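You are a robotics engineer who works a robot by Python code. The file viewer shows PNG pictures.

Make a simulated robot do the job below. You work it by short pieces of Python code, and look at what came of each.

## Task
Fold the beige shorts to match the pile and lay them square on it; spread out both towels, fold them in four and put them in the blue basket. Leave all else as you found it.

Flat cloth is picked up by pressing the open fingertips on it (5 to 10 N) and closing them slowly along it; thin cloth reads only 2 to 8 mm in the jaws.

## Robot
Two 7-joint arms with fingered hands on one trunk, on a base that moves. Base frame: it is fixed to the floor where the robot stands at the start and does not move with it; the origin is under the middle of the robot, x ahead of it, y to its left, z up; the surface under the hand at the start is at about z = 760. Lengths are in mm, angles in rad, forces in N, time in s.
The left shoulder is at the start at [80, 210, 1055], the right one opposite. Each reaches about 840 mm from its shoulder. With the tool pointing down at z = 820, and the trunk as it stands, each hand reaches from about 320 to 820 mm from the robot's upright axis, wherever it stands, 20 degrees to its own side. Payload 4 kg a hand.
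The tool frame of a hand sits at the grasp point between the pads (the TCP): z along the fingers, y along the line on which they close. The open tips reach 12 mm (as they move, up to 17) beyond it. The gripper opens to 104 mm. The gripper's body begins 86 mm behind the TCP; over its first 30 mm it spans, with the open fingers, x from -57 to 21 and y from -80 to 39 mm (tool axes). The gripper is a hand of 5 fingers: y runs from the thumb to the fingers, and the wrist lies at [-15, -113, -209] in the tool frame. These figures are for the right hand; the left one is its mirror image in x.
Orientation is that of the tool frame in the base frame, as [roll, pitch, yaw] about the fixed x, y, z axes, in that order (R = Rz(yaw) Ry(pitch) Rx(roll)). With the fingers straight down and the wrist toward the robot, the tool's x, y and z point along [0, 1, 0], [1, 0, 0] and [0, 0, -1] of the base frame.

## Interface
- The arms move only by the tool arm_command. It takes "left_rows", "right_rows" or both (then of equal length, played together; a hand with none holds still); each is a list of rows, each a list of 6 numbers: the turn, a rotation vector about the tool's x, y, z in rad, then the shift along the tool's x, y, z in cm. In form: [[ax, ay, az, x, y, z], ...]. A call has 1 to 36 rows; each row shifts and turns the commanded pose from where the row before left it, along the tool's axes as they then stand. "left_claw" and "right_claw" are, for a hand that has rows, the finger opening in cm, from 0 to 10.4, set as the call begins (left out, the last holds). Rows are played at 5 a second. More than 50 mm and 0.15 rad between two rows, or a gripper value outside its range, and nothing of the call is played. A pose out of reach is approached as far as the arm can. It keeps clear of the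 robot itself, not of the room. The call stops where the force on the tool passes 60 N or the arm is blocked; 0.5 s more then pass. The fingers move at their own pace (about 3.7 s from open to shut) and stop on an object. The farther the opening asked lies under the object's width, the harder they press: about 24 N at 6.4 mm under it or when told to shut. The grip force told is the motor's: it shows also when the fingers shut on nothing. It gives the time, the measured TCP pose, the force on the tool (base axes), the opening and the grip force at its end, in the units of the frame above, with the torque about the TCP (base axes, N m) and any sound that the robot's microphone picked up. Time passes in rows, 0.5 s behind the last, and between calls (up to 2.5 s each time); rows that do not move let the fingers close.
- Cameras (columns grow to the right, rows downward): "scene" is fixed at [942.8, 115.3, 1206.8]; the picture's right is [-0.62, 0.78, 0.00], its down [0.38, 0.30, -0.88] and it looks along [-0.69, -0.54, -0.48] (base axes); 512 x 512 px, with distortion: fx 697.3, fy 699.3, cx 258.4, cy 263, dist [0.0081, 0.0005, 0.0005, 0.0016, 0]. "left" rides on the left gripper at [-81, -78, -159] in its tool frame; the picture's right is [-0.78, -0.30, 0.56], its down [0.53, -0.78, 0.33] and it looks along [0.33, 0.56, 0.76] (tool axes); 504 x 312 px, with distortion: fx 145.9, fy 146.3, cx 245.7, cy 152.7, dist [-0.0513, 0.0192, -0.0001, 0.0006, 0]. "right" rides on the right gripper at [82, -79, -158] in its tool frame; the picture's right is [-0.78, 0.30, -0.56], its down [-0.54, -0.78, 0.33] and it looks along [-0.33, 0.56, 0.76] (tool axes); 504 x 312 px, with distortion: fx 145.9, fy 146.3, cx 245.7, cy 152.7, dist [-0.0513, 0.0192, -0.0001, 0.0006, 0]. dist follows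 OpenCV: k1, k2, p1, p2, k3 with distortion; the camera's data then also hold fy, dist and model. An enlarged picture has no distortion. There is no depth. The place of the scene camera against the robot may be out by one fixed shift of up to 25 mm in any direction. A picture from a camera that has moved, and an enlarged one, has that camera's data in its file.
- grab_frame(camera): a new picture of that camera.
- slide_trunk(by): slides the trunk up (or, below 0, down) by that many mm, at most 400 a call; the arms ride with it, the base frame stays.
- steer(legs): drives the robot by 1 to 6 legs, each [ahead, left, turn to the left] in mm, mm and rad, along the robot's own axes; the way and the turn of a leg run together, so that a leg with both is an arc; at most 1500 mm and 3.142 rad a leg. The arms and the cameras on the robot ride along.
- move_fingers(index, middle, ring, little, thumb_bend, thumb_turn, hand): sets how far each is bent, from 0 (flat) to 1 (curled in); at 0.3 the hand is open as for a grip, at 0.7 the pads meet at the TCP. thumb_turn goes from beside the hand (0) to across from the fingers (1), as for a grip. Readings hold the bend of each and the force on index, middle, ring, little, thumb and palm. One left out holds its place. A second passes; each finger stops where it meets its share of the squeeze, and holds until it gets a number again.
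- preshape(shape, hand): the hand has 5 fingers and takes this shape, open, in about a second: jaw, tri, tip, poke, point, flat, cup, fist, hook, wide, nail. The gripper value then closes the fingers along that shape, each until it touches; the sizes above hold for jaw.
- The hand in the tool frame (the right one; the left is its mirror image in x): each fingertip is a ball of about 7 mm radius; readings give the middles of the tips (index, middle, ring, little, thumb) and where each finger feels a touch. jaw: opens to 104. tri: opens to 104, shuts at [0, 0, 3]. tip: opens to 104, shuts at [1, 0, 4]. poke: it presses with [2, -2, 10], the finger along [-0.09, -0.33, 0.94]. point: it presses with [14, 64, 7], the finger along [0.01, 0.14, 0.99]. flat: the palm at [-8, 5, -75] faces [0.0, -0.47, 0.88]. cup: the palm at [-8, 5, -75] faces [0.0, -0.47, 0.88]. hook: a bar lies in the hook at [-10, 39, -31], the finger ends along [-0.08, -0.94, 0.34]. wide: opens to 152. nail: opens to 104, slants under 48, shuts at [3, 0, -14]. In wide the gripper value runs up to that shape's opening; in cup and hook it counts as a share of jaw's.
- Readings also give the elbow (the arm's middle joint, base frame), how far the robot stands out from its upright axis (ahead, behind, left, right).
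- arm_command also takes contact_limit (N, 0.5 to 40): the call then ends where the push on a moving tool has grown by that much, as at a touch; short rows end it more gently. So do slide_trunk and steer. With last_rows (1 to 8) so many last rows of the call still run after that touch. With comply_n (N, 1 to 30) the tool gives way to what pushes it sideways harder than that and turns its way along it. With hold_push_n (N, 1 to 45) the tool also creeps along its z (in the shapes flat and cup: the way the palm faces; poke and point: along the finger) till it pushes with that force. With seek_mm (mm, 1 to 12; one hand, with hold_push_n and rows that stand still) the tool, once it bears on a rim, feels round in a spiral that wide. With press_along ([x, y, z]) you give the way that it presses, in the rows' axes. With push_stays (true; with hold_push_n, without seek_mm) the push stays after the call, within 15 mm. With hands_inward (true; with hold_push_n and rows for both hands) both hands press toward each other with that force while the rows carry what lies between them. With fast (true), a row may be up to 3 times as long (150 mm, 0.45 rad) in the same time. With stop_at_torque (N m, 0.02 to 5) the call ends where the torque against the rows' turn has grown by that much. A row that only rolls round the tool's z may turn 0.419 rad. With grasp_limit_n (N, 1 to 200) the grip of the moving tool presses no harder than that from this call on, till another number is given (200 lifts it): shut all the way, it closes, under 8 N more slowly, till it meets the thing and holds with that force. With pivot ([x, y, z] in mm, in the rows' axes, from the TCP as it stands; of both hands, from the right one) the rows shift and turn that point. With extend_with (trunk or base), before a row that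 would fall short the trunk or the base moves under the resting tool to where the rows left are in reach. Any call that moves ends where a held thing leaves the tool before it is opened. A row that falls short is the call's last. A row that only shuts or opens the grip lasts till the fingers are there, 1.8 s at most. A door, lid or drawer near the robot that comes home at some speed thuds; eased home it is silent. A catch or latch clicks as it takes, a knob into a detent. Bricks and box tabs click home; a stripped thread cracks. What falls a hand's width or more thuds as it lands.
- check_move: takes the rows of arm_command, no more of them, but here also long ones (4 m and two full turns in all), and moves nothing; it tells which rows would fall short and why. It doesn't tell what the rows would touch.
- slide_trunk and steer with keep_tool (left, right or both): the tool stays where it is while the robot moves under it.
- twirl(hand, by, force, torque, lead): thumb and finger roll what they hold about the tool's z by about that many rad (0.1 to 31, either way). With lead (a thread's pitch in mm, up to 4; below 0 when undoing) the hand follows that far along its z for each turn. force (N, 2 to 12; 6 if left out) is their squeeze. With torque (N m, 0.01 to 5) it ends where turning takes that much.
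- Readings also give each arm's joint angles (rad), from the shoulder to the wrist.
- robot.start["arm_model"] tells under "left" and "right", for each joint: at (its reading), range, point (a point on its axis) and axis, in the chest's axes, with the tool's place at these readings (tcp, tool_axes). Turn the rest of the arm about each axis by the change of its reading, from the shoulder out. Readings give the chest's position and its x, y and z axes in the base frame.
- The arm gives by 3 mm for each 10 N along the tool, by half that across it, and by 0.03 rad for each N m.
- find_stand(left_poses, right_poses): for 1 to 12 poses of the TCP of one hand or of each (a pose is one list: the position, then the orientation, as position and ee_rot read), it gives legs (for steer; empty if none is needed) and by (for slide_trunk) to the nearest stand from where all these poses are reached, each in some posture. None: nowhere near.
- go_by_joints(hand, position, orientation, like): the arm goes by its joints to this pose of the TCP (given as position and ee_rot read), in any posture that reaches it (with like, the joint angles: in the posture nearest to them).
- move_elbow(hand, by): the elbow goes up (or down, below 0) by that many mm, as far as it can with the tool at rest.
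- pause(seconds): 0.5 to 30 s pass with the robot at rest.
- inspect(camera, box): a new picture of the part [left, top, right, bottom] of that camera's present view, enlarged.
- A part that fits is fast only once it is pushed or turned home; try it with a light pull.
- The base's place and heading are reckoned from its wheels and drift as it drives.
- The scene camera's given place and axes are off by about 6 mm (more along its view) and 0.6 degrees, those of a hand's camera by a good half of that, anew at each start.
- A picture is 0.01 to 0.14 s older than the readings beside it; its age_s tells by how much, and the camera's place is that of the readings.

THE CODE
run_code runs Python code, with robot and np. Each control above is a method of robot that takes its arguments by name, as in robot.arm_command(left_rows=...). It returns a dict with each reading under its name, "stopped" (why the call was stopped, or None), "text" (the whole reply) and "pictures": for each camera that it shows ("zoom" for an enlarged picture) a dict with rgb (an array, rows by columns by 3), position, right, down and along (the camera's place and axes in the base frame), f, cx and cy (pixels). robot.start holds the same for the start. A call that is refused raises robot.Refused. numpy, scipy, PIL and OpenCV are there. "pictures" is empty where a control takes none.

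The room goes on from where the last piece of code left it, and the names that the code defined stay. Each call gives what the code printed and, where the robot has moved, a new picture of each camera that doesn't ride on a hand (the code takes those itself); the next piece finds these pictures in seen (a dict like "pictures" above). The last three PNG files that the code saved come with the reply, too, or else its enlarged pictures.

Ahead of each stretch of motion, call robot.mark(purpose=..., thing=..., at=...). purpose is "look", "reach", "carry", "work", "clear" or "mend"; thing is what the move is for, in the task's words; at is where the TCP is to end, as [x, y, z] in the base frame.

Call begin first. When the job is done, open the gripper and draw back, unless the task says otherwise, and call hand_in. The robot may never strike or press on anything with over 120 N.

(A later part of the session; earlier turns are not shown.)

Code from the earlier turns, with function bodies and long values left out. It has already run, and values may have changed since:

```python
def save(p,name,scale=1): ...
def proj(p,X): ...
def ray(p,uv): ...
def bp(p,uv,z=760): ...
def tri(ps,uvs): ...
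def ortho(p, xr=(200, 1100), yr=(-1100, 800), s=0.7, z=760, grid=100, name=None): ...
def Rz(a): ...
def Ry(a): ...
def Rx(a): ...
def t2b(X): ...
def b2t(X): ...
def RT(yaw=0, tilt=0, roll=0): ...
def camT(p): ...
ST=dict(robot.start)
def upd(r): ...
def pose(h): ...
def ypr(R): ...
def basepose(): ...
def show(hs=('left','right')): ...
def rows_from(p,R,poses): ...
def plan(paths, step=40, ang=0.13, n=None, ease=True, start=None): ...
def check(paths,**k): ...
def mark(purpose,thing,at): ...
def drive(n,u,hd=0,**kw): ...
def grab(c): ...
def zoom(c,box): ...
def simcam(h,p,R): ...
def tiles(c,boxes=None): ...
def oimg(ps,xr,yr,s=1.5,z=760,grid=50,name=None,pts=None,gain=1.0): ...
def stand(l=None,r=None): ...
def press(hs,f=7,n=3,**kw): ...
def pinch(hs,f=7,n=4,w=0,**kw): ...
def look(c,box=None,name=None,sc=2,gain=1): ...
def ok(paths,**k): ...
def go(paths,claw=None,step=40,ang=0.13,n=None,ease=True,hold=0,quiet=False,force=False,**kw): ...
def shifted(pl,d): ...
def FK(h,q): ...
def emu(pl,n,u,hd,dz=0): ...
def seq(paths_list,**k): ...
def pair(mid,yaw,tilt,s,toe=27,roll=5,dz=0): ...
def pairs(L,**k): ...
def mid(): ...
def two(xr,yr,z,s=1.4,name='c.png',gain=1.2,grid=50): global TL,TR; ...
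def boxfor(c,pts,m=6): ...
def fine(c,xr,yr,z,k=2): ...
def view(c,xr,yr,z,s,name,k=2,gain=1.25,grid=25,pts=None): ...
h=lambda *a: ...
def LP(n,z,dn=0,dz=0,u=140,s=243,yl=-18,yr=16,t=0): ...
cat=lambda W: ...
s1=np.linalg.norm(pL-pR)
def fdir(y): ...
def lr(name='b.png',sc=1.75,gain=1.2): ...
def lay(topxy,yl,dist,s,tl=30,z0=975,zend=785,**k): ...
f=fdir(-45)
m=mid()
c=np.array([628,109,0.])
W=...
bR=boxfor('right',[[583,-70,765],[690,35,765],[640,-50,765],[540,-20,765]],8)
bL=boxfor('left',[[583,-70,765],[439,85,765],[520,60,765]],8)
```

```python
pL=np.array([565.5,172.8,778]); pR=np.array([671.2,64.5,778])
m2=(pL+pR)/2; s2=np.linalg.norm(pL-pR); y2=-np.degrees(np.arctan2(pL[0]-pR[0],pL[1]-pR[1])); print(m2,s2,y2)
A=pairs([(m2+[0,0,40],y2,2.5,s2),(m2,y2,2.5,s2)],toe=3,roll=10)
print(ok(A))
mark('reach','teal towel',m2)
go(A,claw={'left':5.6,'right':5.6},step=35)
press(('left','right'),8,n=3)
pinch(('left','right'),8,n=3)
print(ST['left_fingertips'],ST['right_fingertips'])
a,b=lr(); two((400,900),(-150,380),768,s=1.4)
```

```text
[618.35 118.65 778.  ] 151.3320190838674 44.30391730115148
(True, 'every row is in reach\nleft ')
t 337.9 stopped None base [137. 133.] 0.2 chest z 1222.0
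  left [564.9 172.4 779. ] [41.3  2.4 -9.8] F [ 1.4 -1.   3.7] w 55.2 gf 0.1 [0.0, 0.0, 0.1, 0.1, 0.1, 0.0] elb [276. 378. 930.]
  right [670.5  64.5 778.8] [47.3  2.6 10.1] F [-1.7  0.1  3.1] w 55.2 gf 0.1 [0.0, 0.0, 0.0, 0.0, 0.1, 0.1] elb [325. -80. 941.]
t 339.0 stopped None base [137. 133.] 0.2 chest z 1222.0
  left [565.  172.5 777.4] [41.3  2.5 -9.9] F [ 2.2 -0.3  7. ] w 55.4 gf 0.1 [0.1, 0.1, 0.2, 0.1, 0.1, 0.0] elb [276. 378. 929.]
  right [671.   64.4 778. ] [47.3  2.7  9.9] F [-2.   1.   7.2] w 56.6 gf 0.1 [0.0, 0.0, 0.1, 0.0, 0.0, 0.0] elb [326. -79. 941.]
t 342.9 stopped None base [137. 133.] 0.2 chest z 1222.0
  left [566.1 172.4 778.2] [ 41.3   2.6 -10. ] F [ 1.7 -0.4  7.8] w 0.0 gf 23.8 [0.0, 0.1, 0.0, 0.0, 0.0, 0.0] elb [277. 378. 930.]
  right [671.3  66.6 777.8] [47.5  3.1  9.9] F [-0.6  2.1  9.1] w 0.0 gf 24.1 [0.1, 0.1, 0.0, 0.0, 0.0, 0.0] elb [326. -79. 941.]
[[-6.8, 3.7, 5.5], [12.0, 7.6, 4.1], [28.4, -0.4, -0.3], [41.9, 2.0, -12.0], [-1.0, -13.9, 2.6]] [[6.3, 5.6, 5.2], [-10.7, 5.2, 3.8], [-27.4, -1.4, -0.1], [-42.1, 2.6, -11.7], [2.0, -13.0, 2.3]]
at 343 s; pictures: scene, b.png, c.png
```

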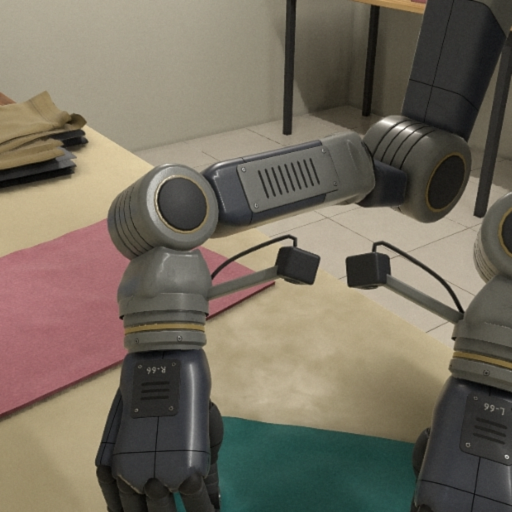

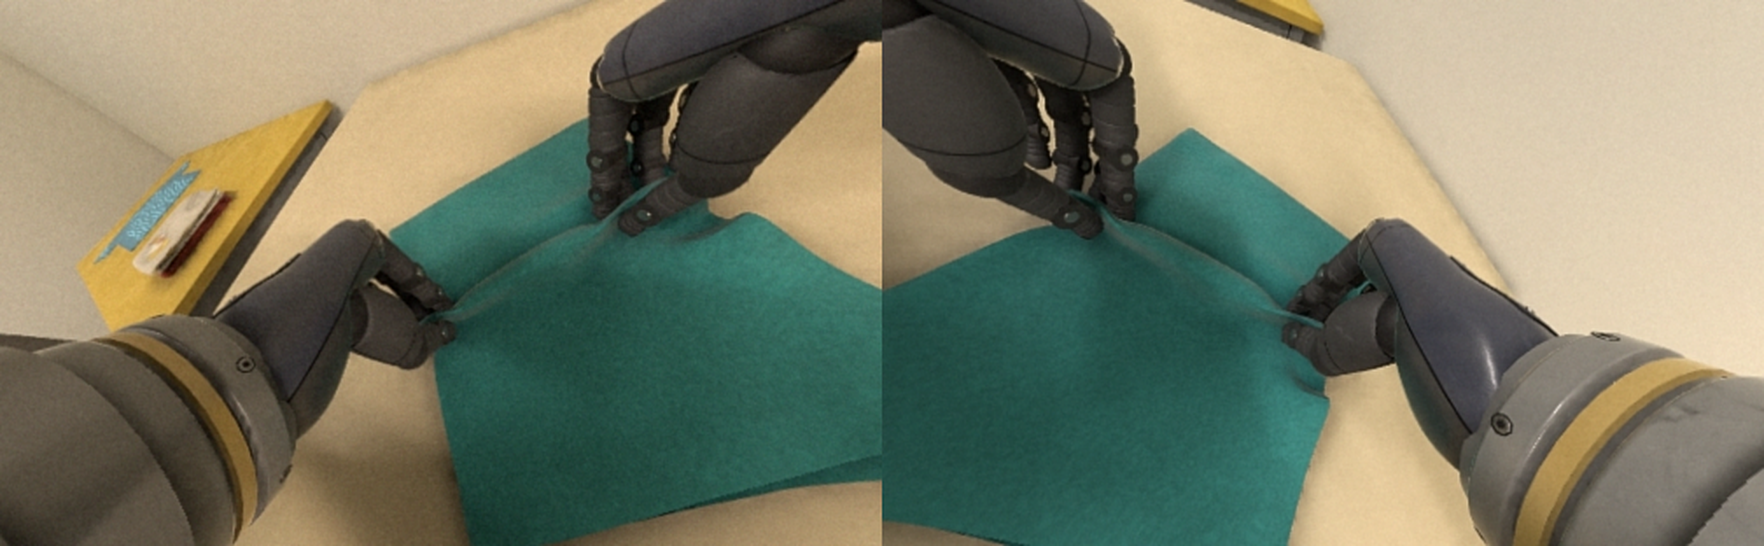

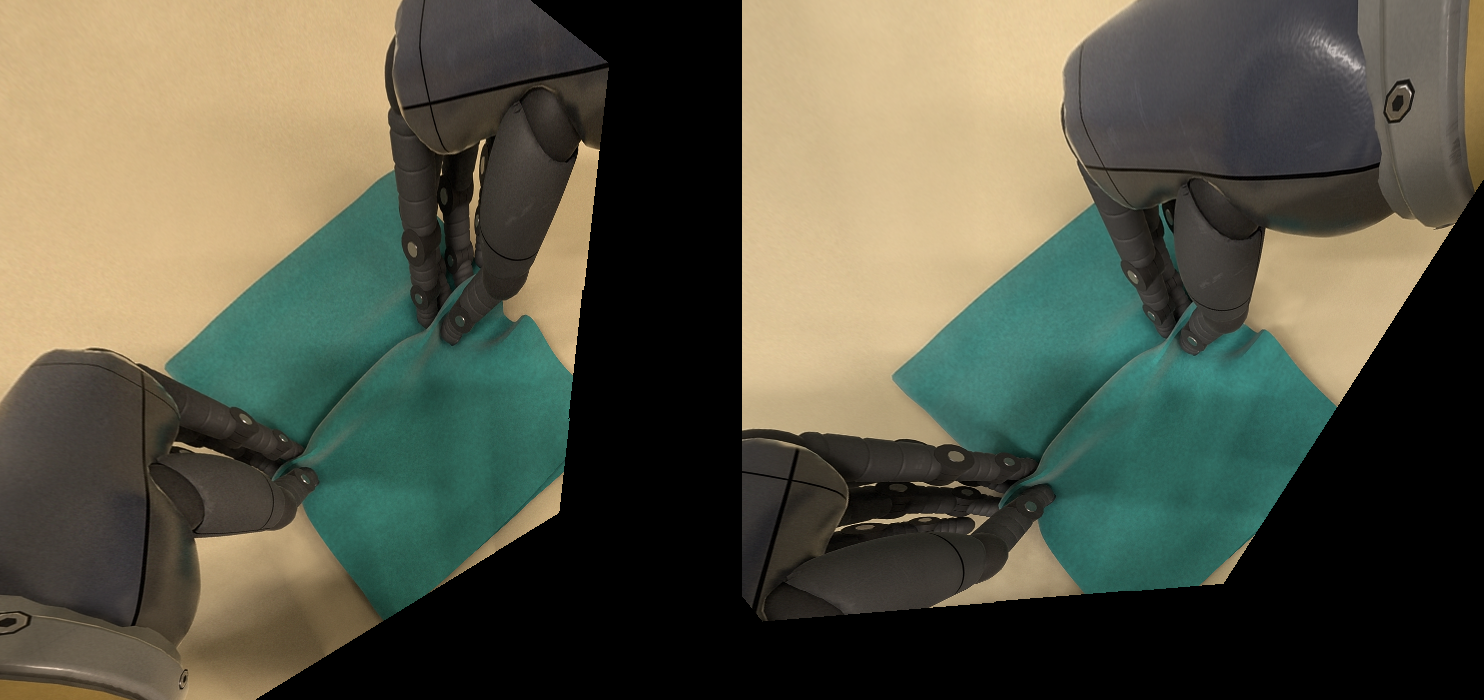

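```python
mark('work','teal towel',m2+[0,0,175])
go(pairs([(m2+[0,0,75],y2,2.5,s2+1)],toe=3,roll=10),step=18)
print(ST['left_fingertips'],ST['right_fingertips'])
a,b=lr(sc=1.9,gain=1.4)
q=look('right',[170,120,338,312],name='a.png',sc=1.6,gain=1.6)
```

```text
t 344.7 stopped None base [137. 133.] 0.2 chest z 1221.9
  left [565.3 172.4 849.4] [41.3  2.4 -9.8] F [ 1.5 -1.9  0.6] w 0.0 gf 23.4 [0.1, 0.0, 0.0, 0.0, 0.1, 0.0] elb [307. 377. 937.]
  right [671.5  63.3 847.5] [46.9  1.7 10. ] F [-2.8  1.6 -0.5] w 0.0 gf 23.5 [0.1, 0.0, 0.0, 0.0, 0.0, 0.0] elb [342. -80. 948.]
[[-6.8, 3.7, 5.5], [12.4, 7.1, 3.5], [28.4, -0.4, -0.3], [41.9, 2.0, -12.0], [-1.0, -13.9, 2.6]] [[6.2, 5.3, 4.4], [-11.3, 3.8, 4.3], [-27.2, -3.0, -1.1], [-42.1, 2.6, -11.7], [3.2, -13.1, 4.0]]
at 345 s; pictures: scene, b.png, a.png
```

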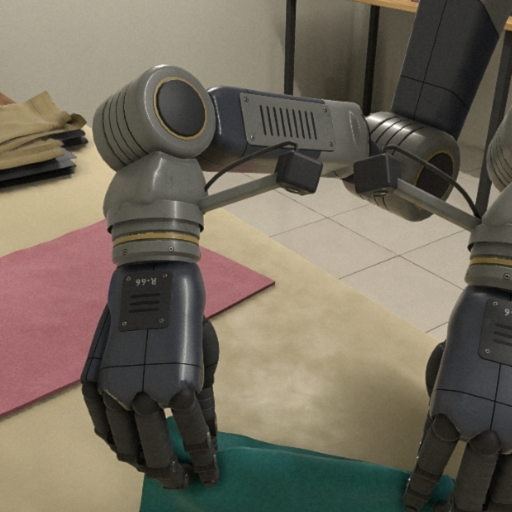

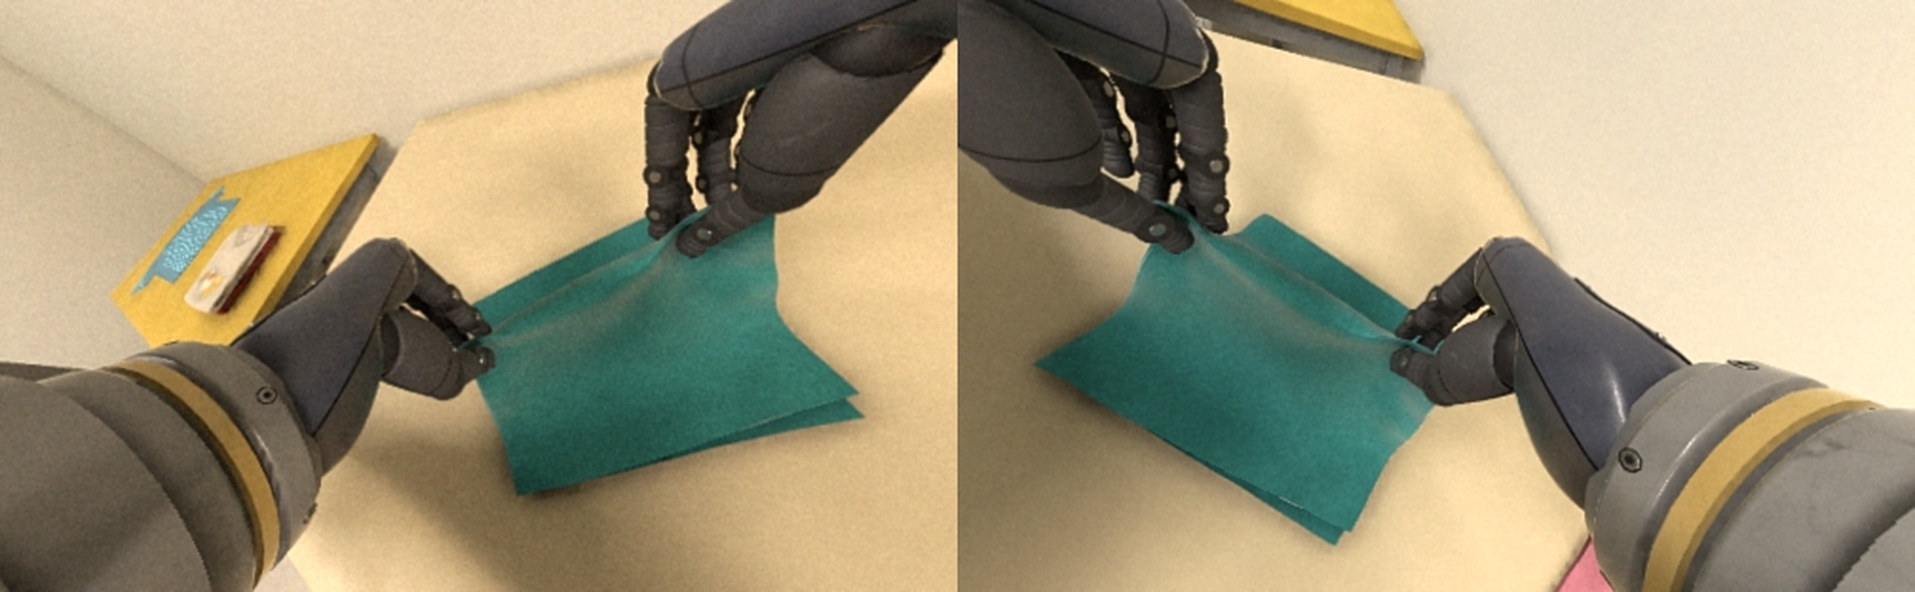

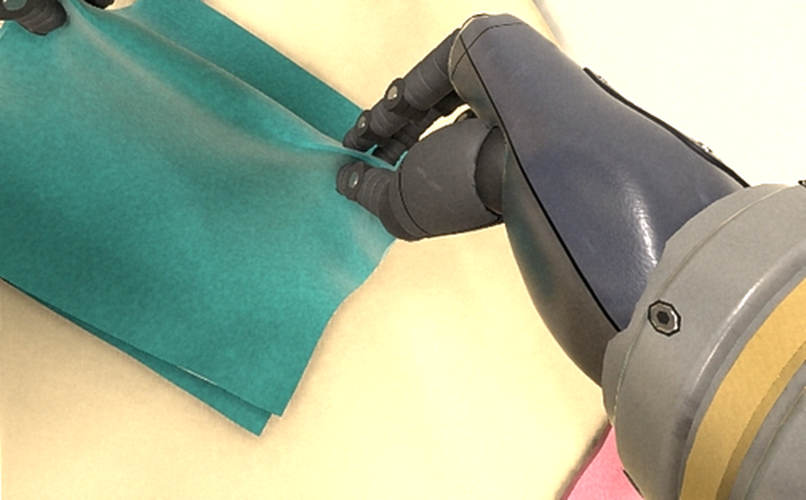

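```python
top=np.array([700,70,925.])
B=pairs([(m2+[3,0,140],y2-3,4,s2+1),((m2+top)/2+[0,0,75],22,15,s2+1),(top,0,30,s2+1)],toe=3,roll=10)
print(ok(B,step=22,ang=0.08))
mark('work','teal towel',top)
go(B,step=22,ang=0.09)
print(ST['left_fingertips'],ST['right_fingertips'])
a,b=lr(sc=1.9,gain=1.4); q=look('scene',name='a.png',sc=2,gain=1.3)
```

```text
(True, 'every row is in reach\nleft ')
t 348.0 stopped None base [137. 133.] 0.2 chest z 1221.6
  left [699.9 146.5 924.2] [-3.2 29.7 -8.4] F [-0.6 -0.3 -0.1] w 0.0 gf 24.0 [0.0, 0.1, 0.0, 0.0, 0.0, 0.1] elb [342. 446. 969.]
  right [700.2  -5.8 924.9] [ 3.8 30.   8.3] F [-1.2  0.5 -1.6] w 0.0 gf 23.7 [0.1, 0.0, 0.0, 0.0, 0.0, 0.0] elb [228. -77. 921.]
[[-6.7, 5.5, 4.9], [12.4, 7.1, 3.5], [28.4, -0.4, -0.3], [41.9, 2.0, -12.0], [-3.7, -11.3, 3.1]] [[8.1, 6.4, 5.2], [-11.0, 6.4, 5.9], [-27.2, -3.0, -1.1], [-42.1, 2.6, -11.7], [0.7, -11.8, 2.6]]
at 348 s; pictures: scene, b.png, a.png
```

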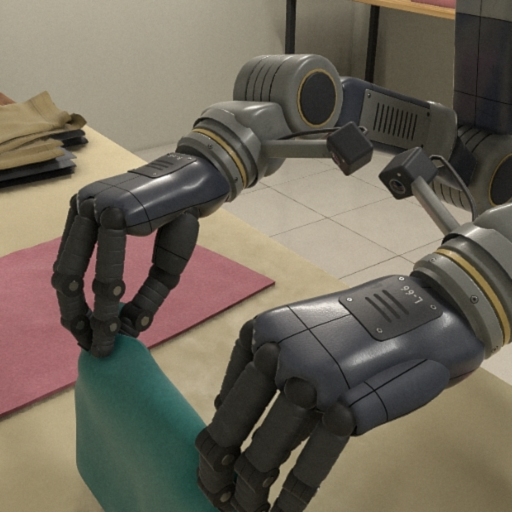

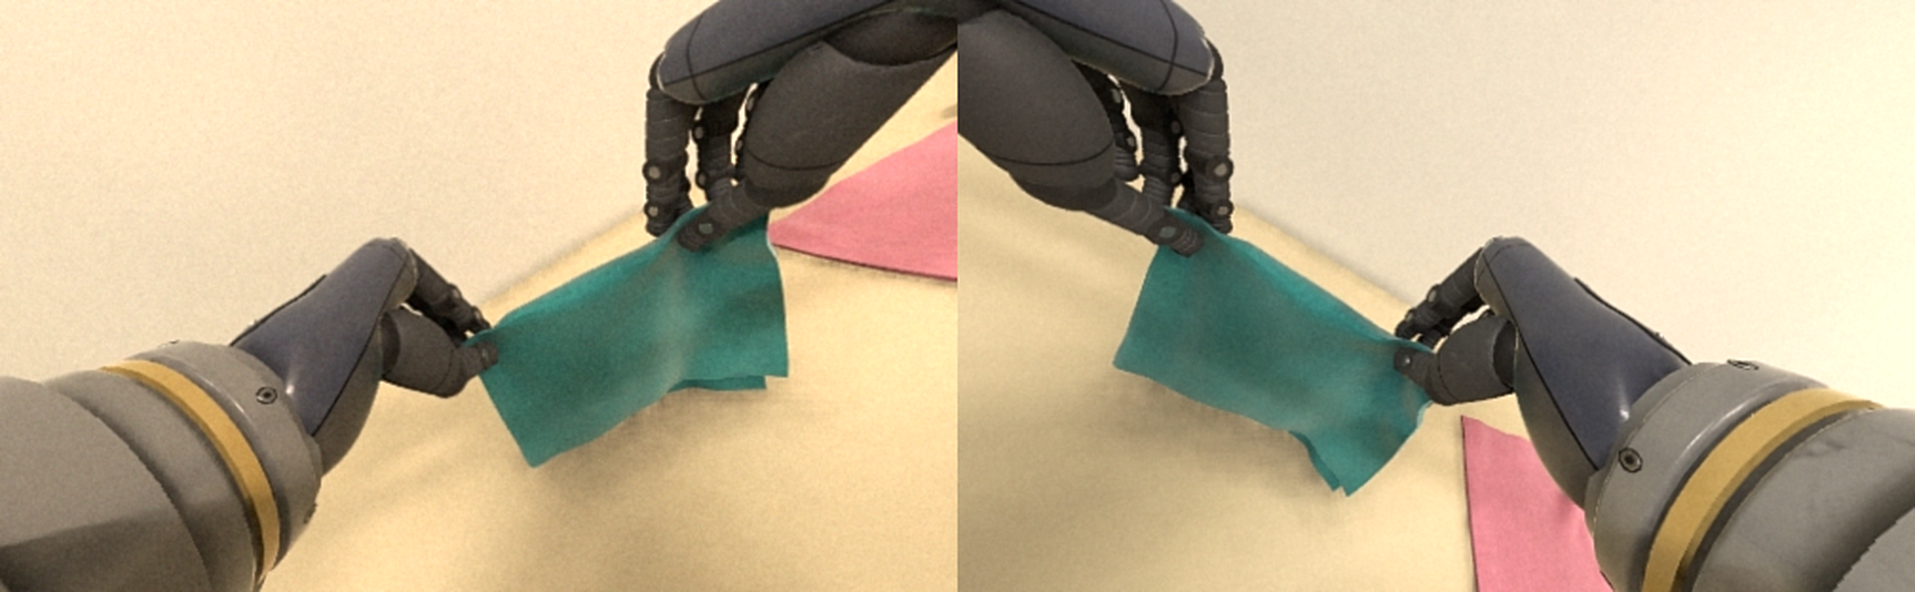

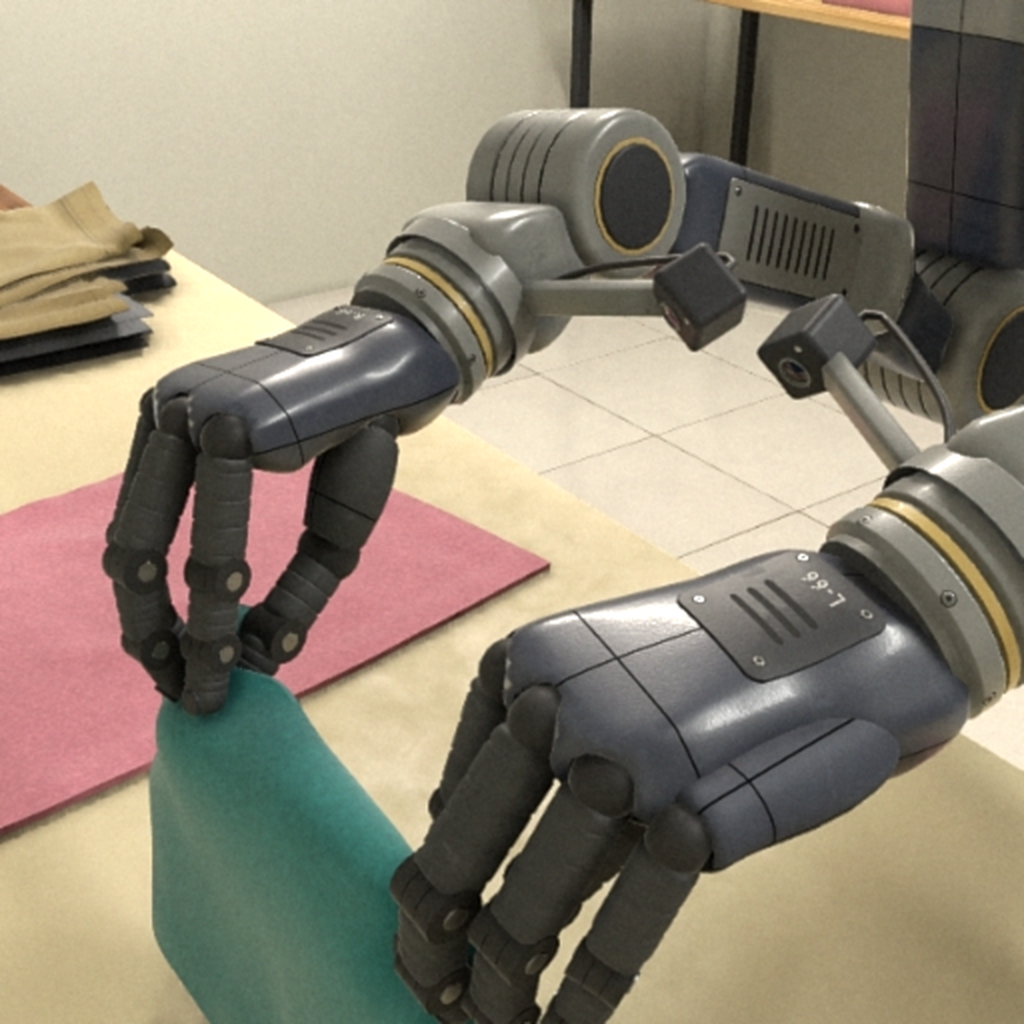

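```python
k=1/1.9; off=504*1.9
for uvL,uvR in [((533,467),(1114-off,365)),((787,377),(1347-off,496)),((766,389),(1335-off,491)),((678,385),(1290-off,432))]:
    X,e=tri([a,b],[np.array(uvL)*k,np.array(uvR)*k]); print(np.round(X),np.round(e,1),np.round(X-mid()))
print(np.round(a['position']),np.round(b['position']))
```

```text
[656. 154. 830.] [2.8 2.8] [-45.  84. -95.]
[651. -17. 813.] [2.9 2.9] [ -49.  -87. -112.]
[660. -12. 792.] [2.4 2.4] [ -40.  -82. -132.]
[661.  41. 835.] [2.7 2.7] [-39. -29. -89.]
[ 545.   97. 1031.] [ 544.   43. 1031.]
at 348 s; pictures: none, as the robot has not moved
```

```python
def stroke(n0,u0,s,zf=760,D=178,t0=30,t1=15,yaw=0):
    f=fdir(yaw); o=np.array([n0,u0,zf*1.0])
    pts=[(0,133,t0),(0.28*D,108,t0-4),(0.68*D,58,(t0+t1)/2-2),(D,26,t1)]
    return [(o-d*f+[0,0,z],yaw,t,s) for d,z,t in pts]
L=stroke(694,70,s2+1)
B=pairs(L,toe=3,roll=10); print(ok(B,step=18))
mark('work','teal towel',L[-1][0])
go(B,step=18,ang=0.08)
print(ST['left_fingertips'],ST['right_fingertips'])
a,b=lr(sc=1.9,gain=1.3); two((450,750),(-100,240),772,s=2.2); q=look('scene',[180,280,512,512],name='a.png',sc=2,gain=1.4)
```

```text
(True, 'every row is in reach\nleft ')
t 351.7 stopped None base [137. 133.] 0.2 chest z 1222.3
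  left [516.2 147.1 787. ] [-3.3 15.2 -9. ] F [ 2.5 -3.1  2.3] w 0.0 gf 24.1 [0.0, 0.1, 0.0, 0.0, 0.1, 0.1] elb [255. 488. 962.]
  right [516.3  -5.5 787.5] [ 3.  15.2  9.6] F [1.1 3.6 2.1] w 0.0 gf 24.4 [0.0, 0.0, 0.0, 0.0, 0.1, 0.1] elb [ 56. -90. 969.]
[[-6.6, 4.9, 4.8], [10.4, 6.5, 4.1], [28.4, -0.4, -0.3], [41.9, 2.0, -12.0], [-4.3, -13.0, 3.0]] [[8.1, 4.3, 4.7], [-10.0, 5.6, 4.5], [-27.2, -3.0, -1.1], [-42.1, 2.6, -11.7], [0.7, -11.8, 2.6]]
at 359 s; pictures: scene, b.png, c.png, a.png
```

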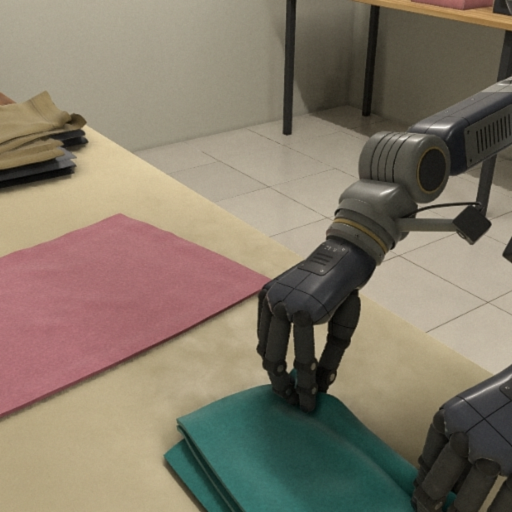

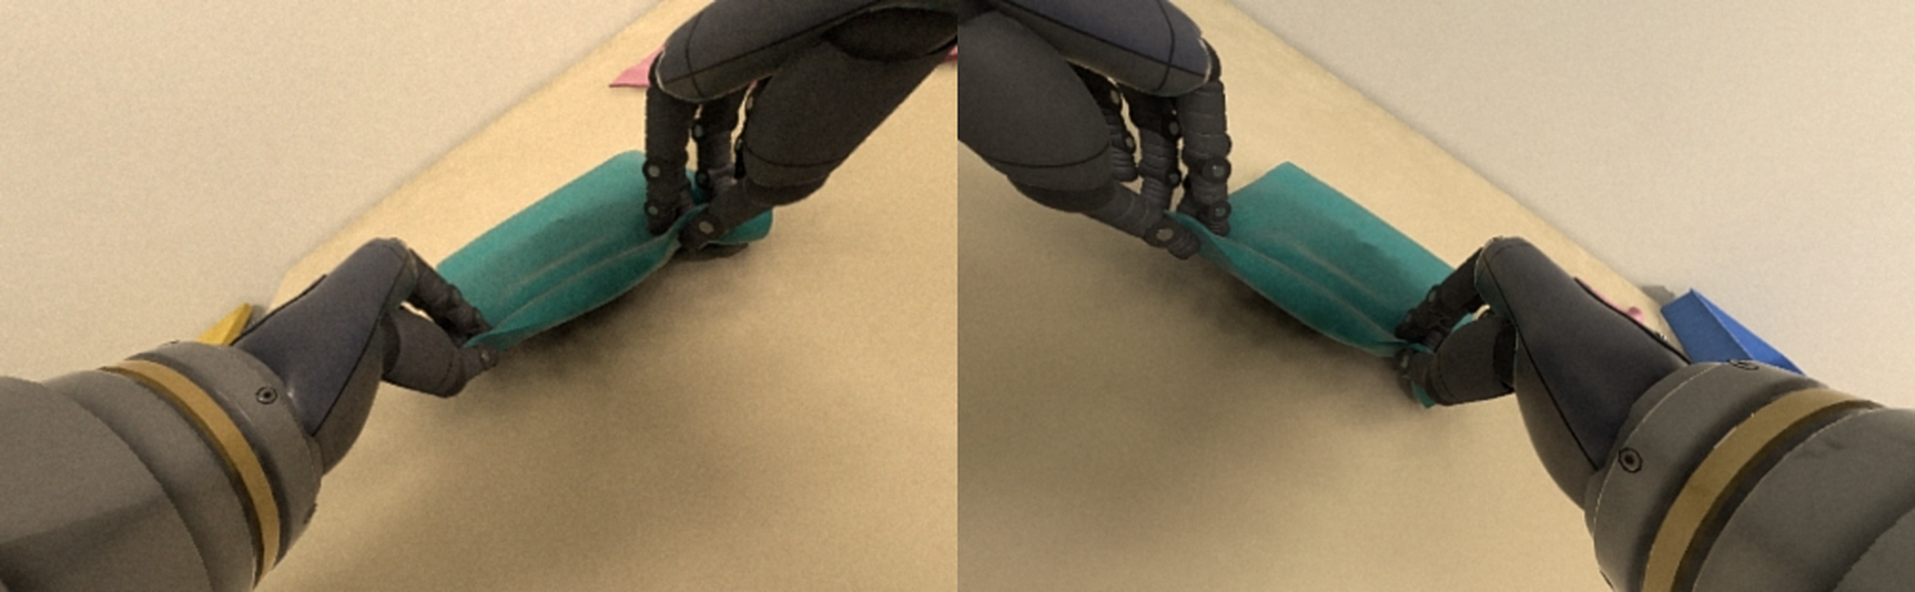

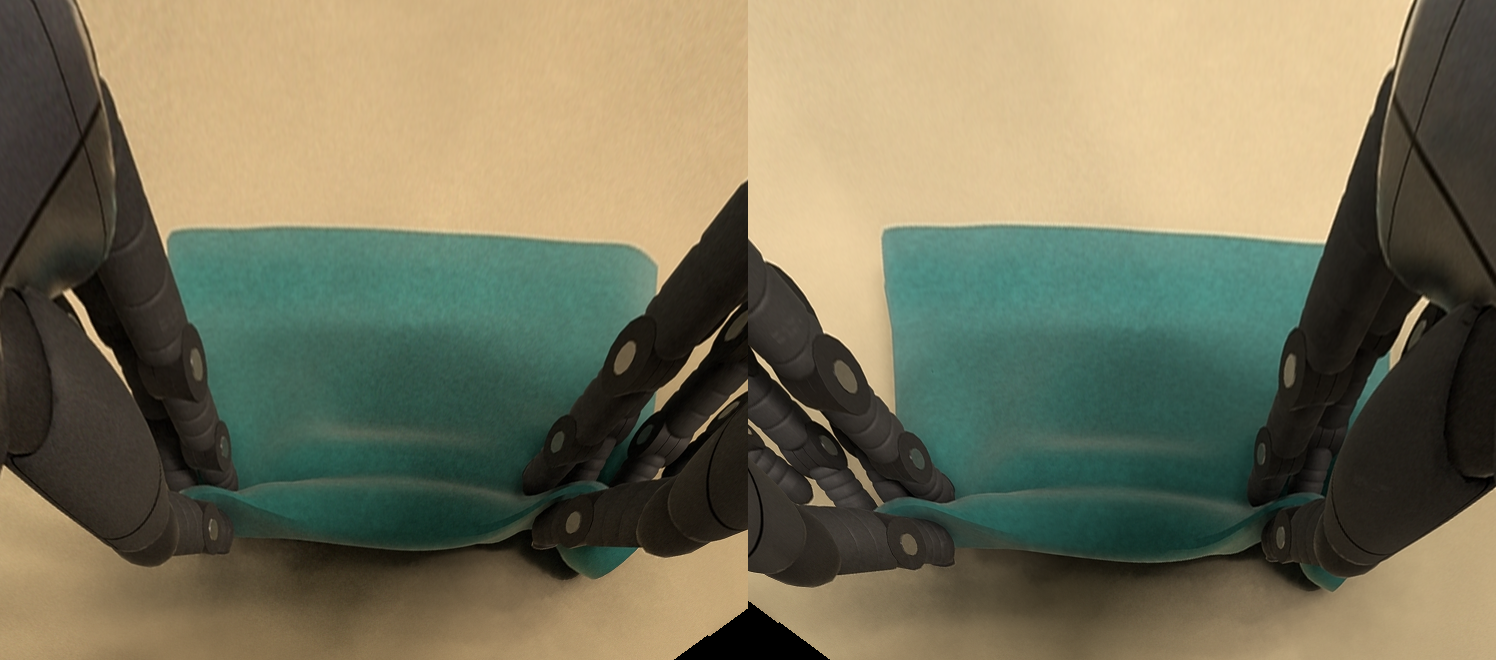

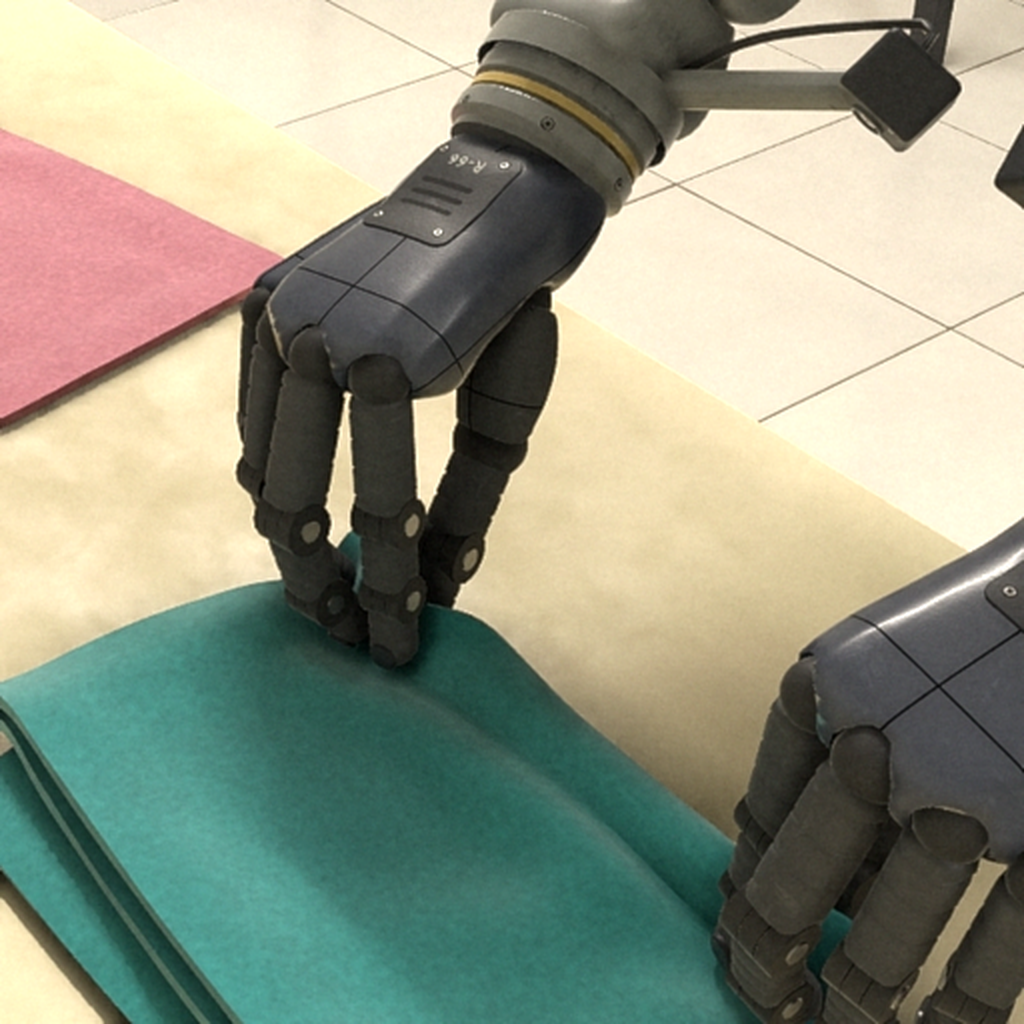

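```python
q=look('scene',[150,380,282,512],name='a.png',sc=2,gain=1.7)
q=look('left',[330,85,430,150],name='b.png',sc=2,gain=2.0)
q=look('right',[200,160,300,225],name='c.png',sc=2,gain=2.2)
```

```text
at 363 s; pictures: a.png, b.png, c.png
```

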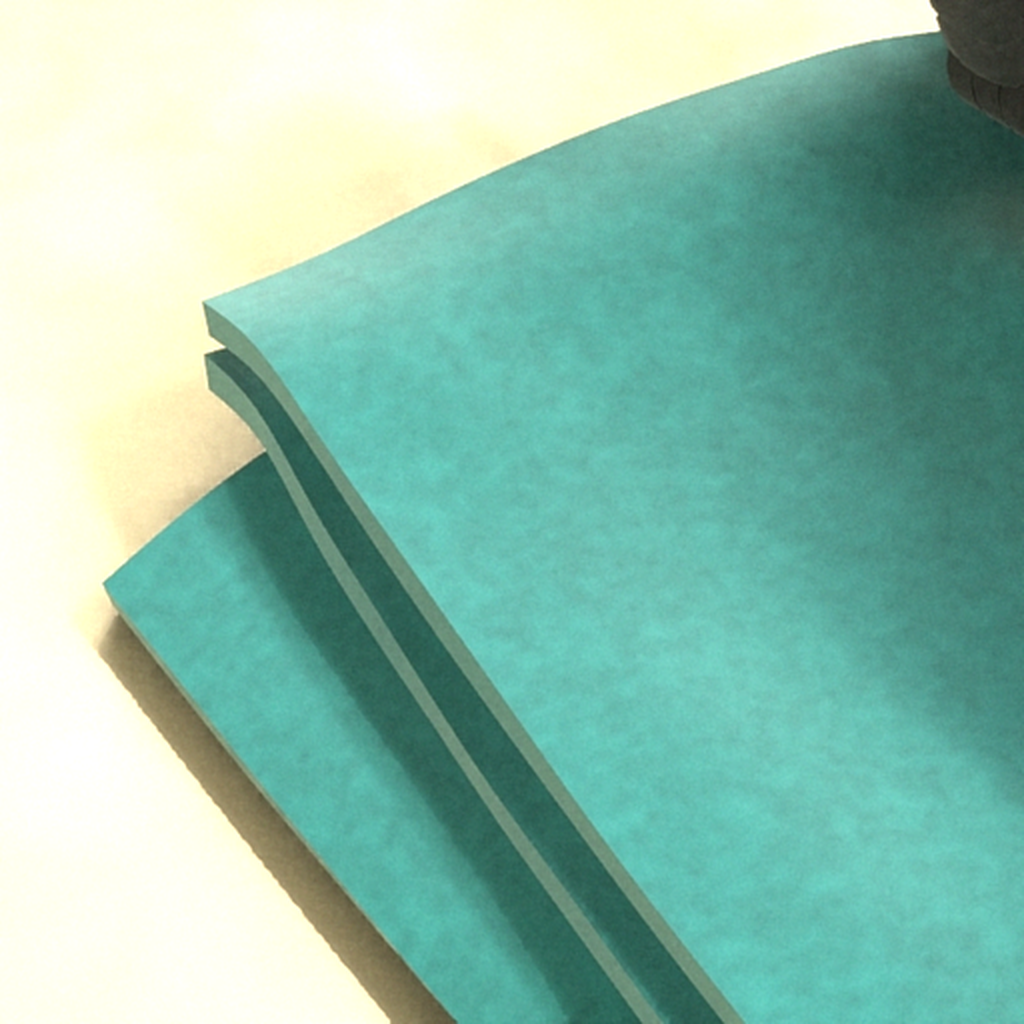

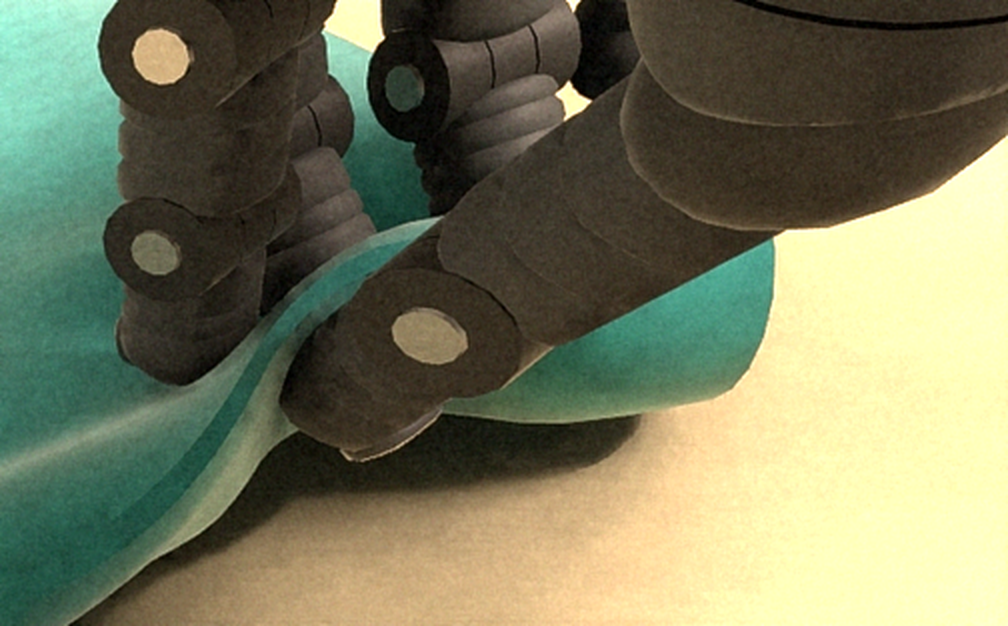

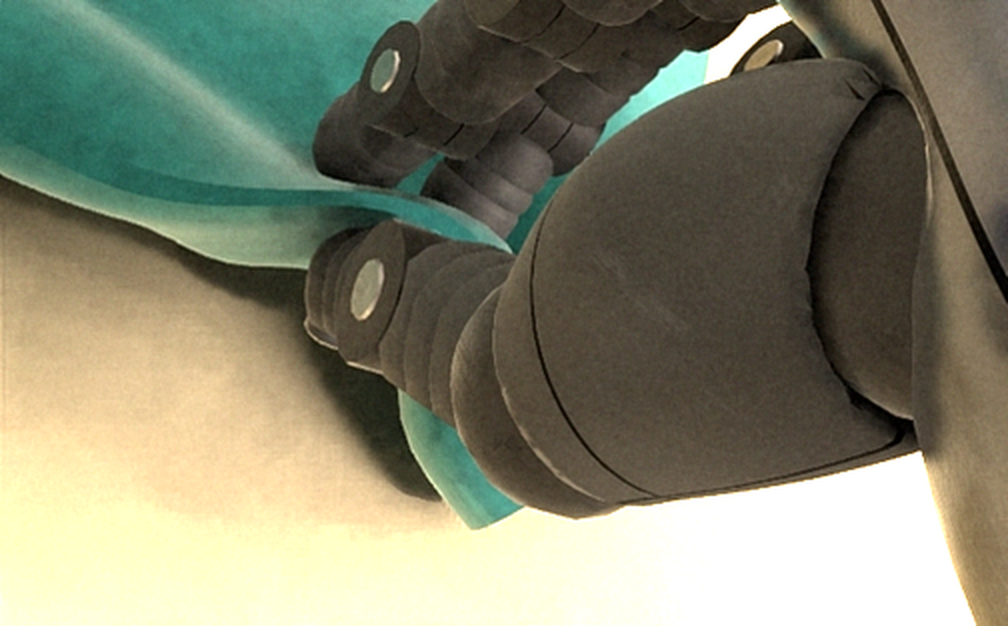

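```python
sc=grab('scene'); zs=zoom('scene',[150,380,282,512]); zf=zoom('scene',[250,330,360,440]); save(dict(rgb=np.clip(zf['rgb']*1.8,0,255)),'a.png',2)
for hh in ('right','left'):
    p,R=pose(hh); tips=np.array(ST[hh+'_fingertips'])@R.T+p
    print(hh,np.round(tips,1).tolist()); print(np.round(proj(zf,tips)[0]*2).tolist(), np.round(proj(sc,tips)[0]).tolist())
zl=zoom('left',boxfor('left',[[640,-45,770],[640,0,790],[590,-45,770]],12)); save(dict(rgb=np.clip(zl['rgb']*1.4,0,255)),'b.png',2)
zr=zoom('right',boxfor('right',[[650,180,770],[640,130,790],[520,180,770]],12)); save(dict(rgb=np.clip(zr['rgb']*1.4,0,255)),'c.png',2)
```

```text
right [[520.8, 3.5, 785.5], [523.7, -14.2, 783.1], [515.7, -32.6, 783.4], [519.8, -48.8, 792.5], [505.5, -4.9, 782.0]]
[[839.0, 698.0], [698.0, 634.0], [640.0, 509.0], [512.0, 375.0], [894.0, 621.0]] [[340.0, 405.0], [325.0, 398.0], [319.0, 385.0], [305.0, 370.0], [346.0, 397.0]]
left [[521.4, 139.5, 784.7], [524.5, 156.2, 783.2], [518.5, 175.1, 782.9], [519.2, 190.2, 792.6], [504.0, 143.1, 781.4]]
[[1922.0, 1566.0], [2056.0, 1723.0], [2292.0, 1842.0], [2468.0, 1887.0], [2085.0, 1527.0]] [[457.0, 499.0], [472.0, 516.0], [497.0, 529.0], [516.0, 534.0], [475.0, 495.0]]
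at 367 s; pictures: a.png, b.png, c.png
```

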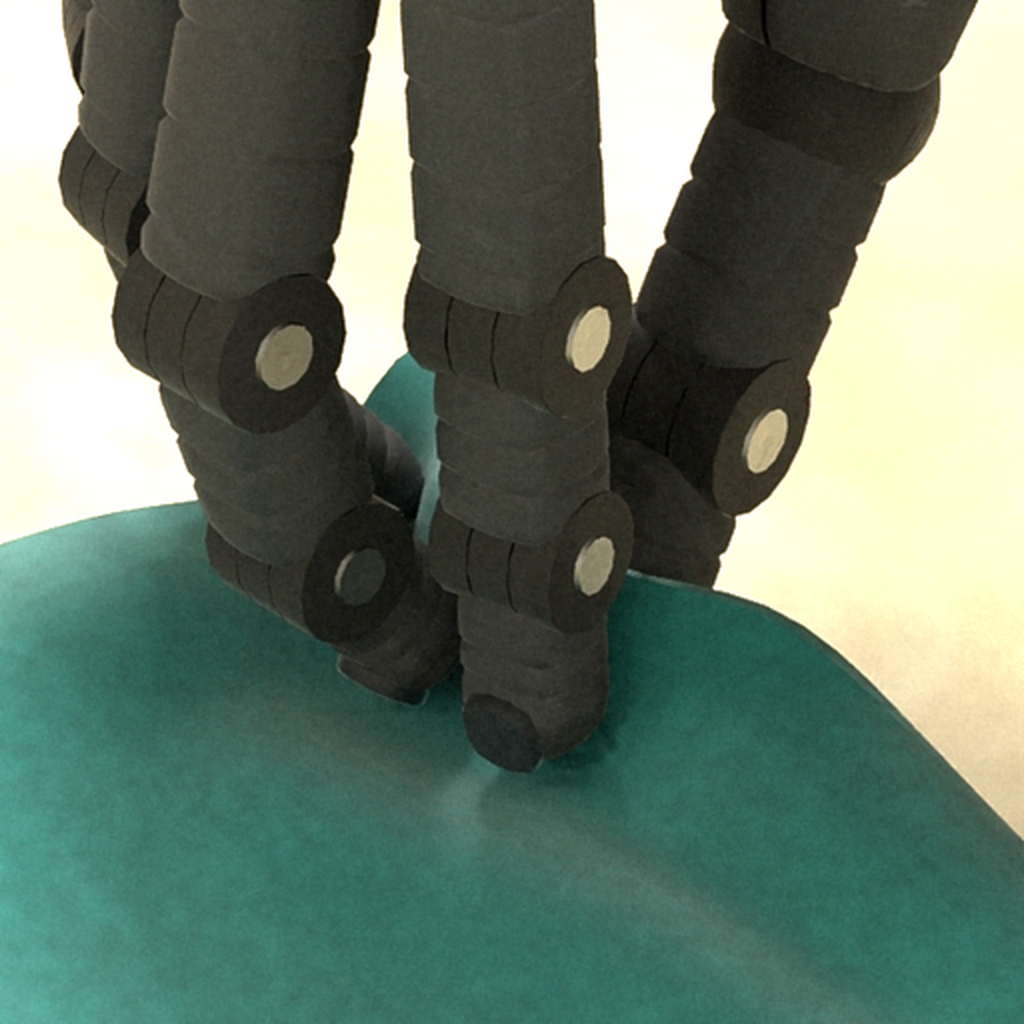

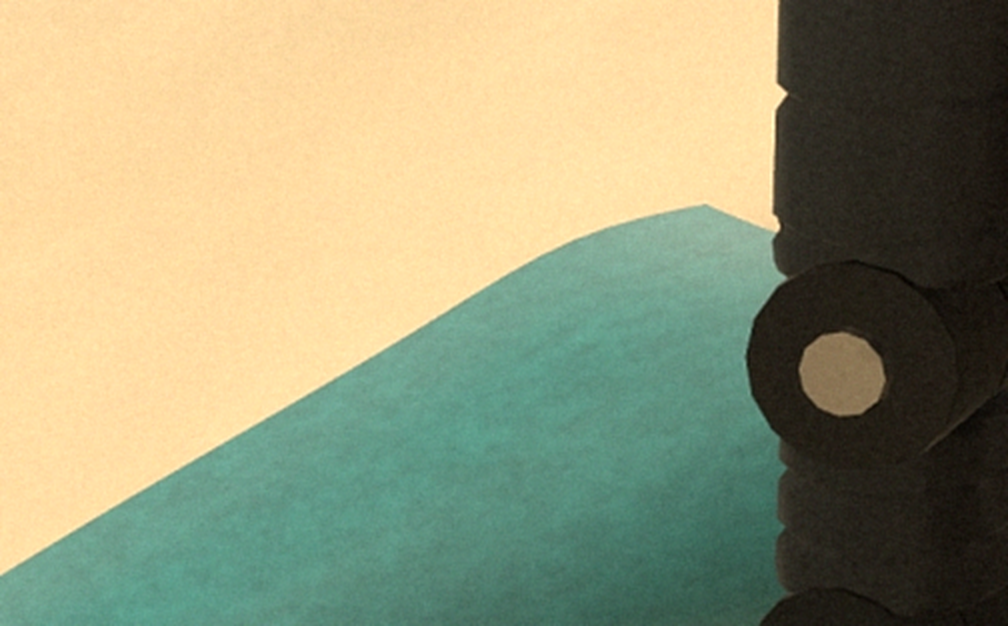

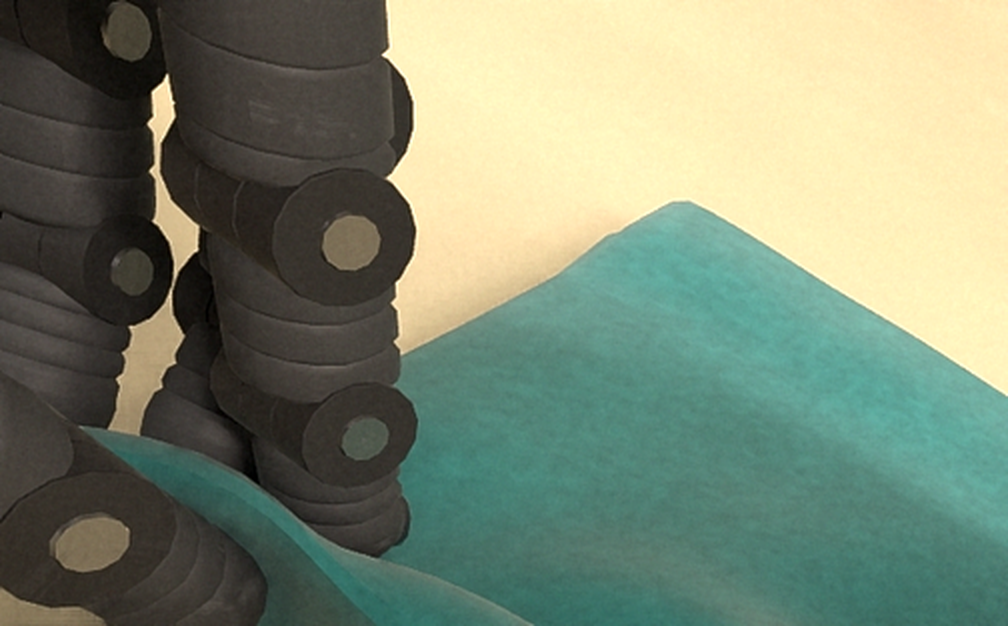

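```python
P=np.array([520.8,3.5,785.5]); d=ray(zf,np.array([[535/2,700/2]]))[0]; o=np.asarray(zf['position']); sh=(P-o)-d*((P-o)@d); print(np.round(sh,1))
def shifted(p): q=dict(p); q['position']=np.asarray(p['position'])+sh; return q
X,e=tri([shifted(zs),zl],[np.array([204,302])/2,np.array([706,205])/2]); print('top corner',np.round(X),np.round(e,1))
for z in (766,770,775): print(z,'third corner',np.round(bp(shifted(zs),np.array([104,585])/2,z)),'its edge',np.round(bp(shifted(zs),np.array([460,1020])/2,z)))
for z in (775,785,795): print(z,'top edge',np.round(bp(shifted(zs),np.array([740,1020])/2,z)),np.round(bp(shifted(zs),np.array([204,302])/2,z)),np.round(bp(zl,np.array([706,205])/2,z)),np.round(bp(zl,np.array([300,400])/2,z)))
```

```text
[-23.4  18.8   1.5]
top corner [624. -58. 776.] [2.3 2.3]
766 third corner [651. -37. 766.] its edge [652.  40. 766.]
770 third corner [653. -33. 770.] its edge [654.  43. 770.]
775 third corner [655. -29. 775.] its edge [656.  47. 775.]
775 top edge [633.  63. 775.] [622. -63. 775.] [624. -56. 775.] [635. -10. 775.]
785 top edge [638.  71. 785.] [628. -52. 785.] [609. -46. 785.] [620.  -3. 785.]
795 top edge [643.  78. 795.] [633. -42. 795.] [594. -36. 795.] [604.   4. 795.]
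at 367 s; pictures: none, as the robot has not moved
```

```python
sT=s2+1
for bn,bu,dz in [(220,-690,0),(240,-690,0),(255,-690,0),(220,-690,-60),(240,-690,-60),(240,-660,0)]:
    L=[(np.array([700,-772,1000.]),0,15,sT),(np.array([930,-772,990.]),0,25,sT),(np.array([995,-772,930.]),0,32,sT)]+stroke(995,-772,sT,zf=764,t1=5)
    B=emu(pairs(L,toe=3,roll=10),bn,bu,0,dz)
    up=pairs([(np.array([560,40,1000.]),0,15,sT)],toe=3,roll=10)
    print(bn,bu,dz,seq([up,B])[:260])
```

```text
220 -690 0 every row is in reach 
240 -690 0 every row is in reach 
255 -690 0 every row is in reach 
220 -690 -60 every row is in reach 
240 -690 -60 every row is in reach 
240 -660 0 every row is in reach
at 371 s; pictures: scene
```

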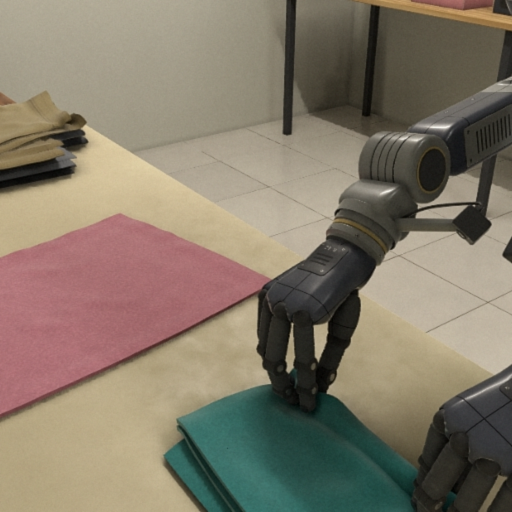

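```python
B=pairs([(np.array([560,68,850.]),0,15,sT),(np.array([610,58,925.]),0,17,sT),(np.array([640,32,1005.]),0,20,sT)],toe=3,roll=10)
mark('carry','teal towel',[733,-771,1005])
go(B,step=25)
print(ST['left_fingertips'],ST['right_fingertips'])
a,b=lr(sc=1.9,gain=1.3)
```

```text
t 373.9 stopped None base [137. 133.] 0.2 chest z 1221.9
  left [ 640.6  107.8 1003.6] [-3.1 19.6 -8.9] F [ 0.9 -1.2 -1.4] w 0.0 gf 24.1 [0.0, 0.1, 0.1, 0.0, 0.0, 0.1] elb [395. 401. 987.]
  right [ 640.5  -43.8 1003. ] [ 3.3 19.6  8.8] F [-1.4  1.1 -1.3] w 0.0 gf 24.1 [0.0, 0.0, 0.1, 0.0, 0.0, 0.0] elb [275. -78. 927.]
[[-7.1, 5.8, 4.1], [11.1, 5.8, 4.1], [28.4, -0.4, -0.3], [41.9, 2.0, -12.0], [-4.2, -12.7, 2.8]] [[7.7, 5.9, 5.3], [-10.0, 5.6, 4.5], [-27.2, -3.0, -1.1], [-42.1, 2.6, -11.7], [0.7, -11.8, 2.6]]
at 374 s; pictures: scene, b.png
```

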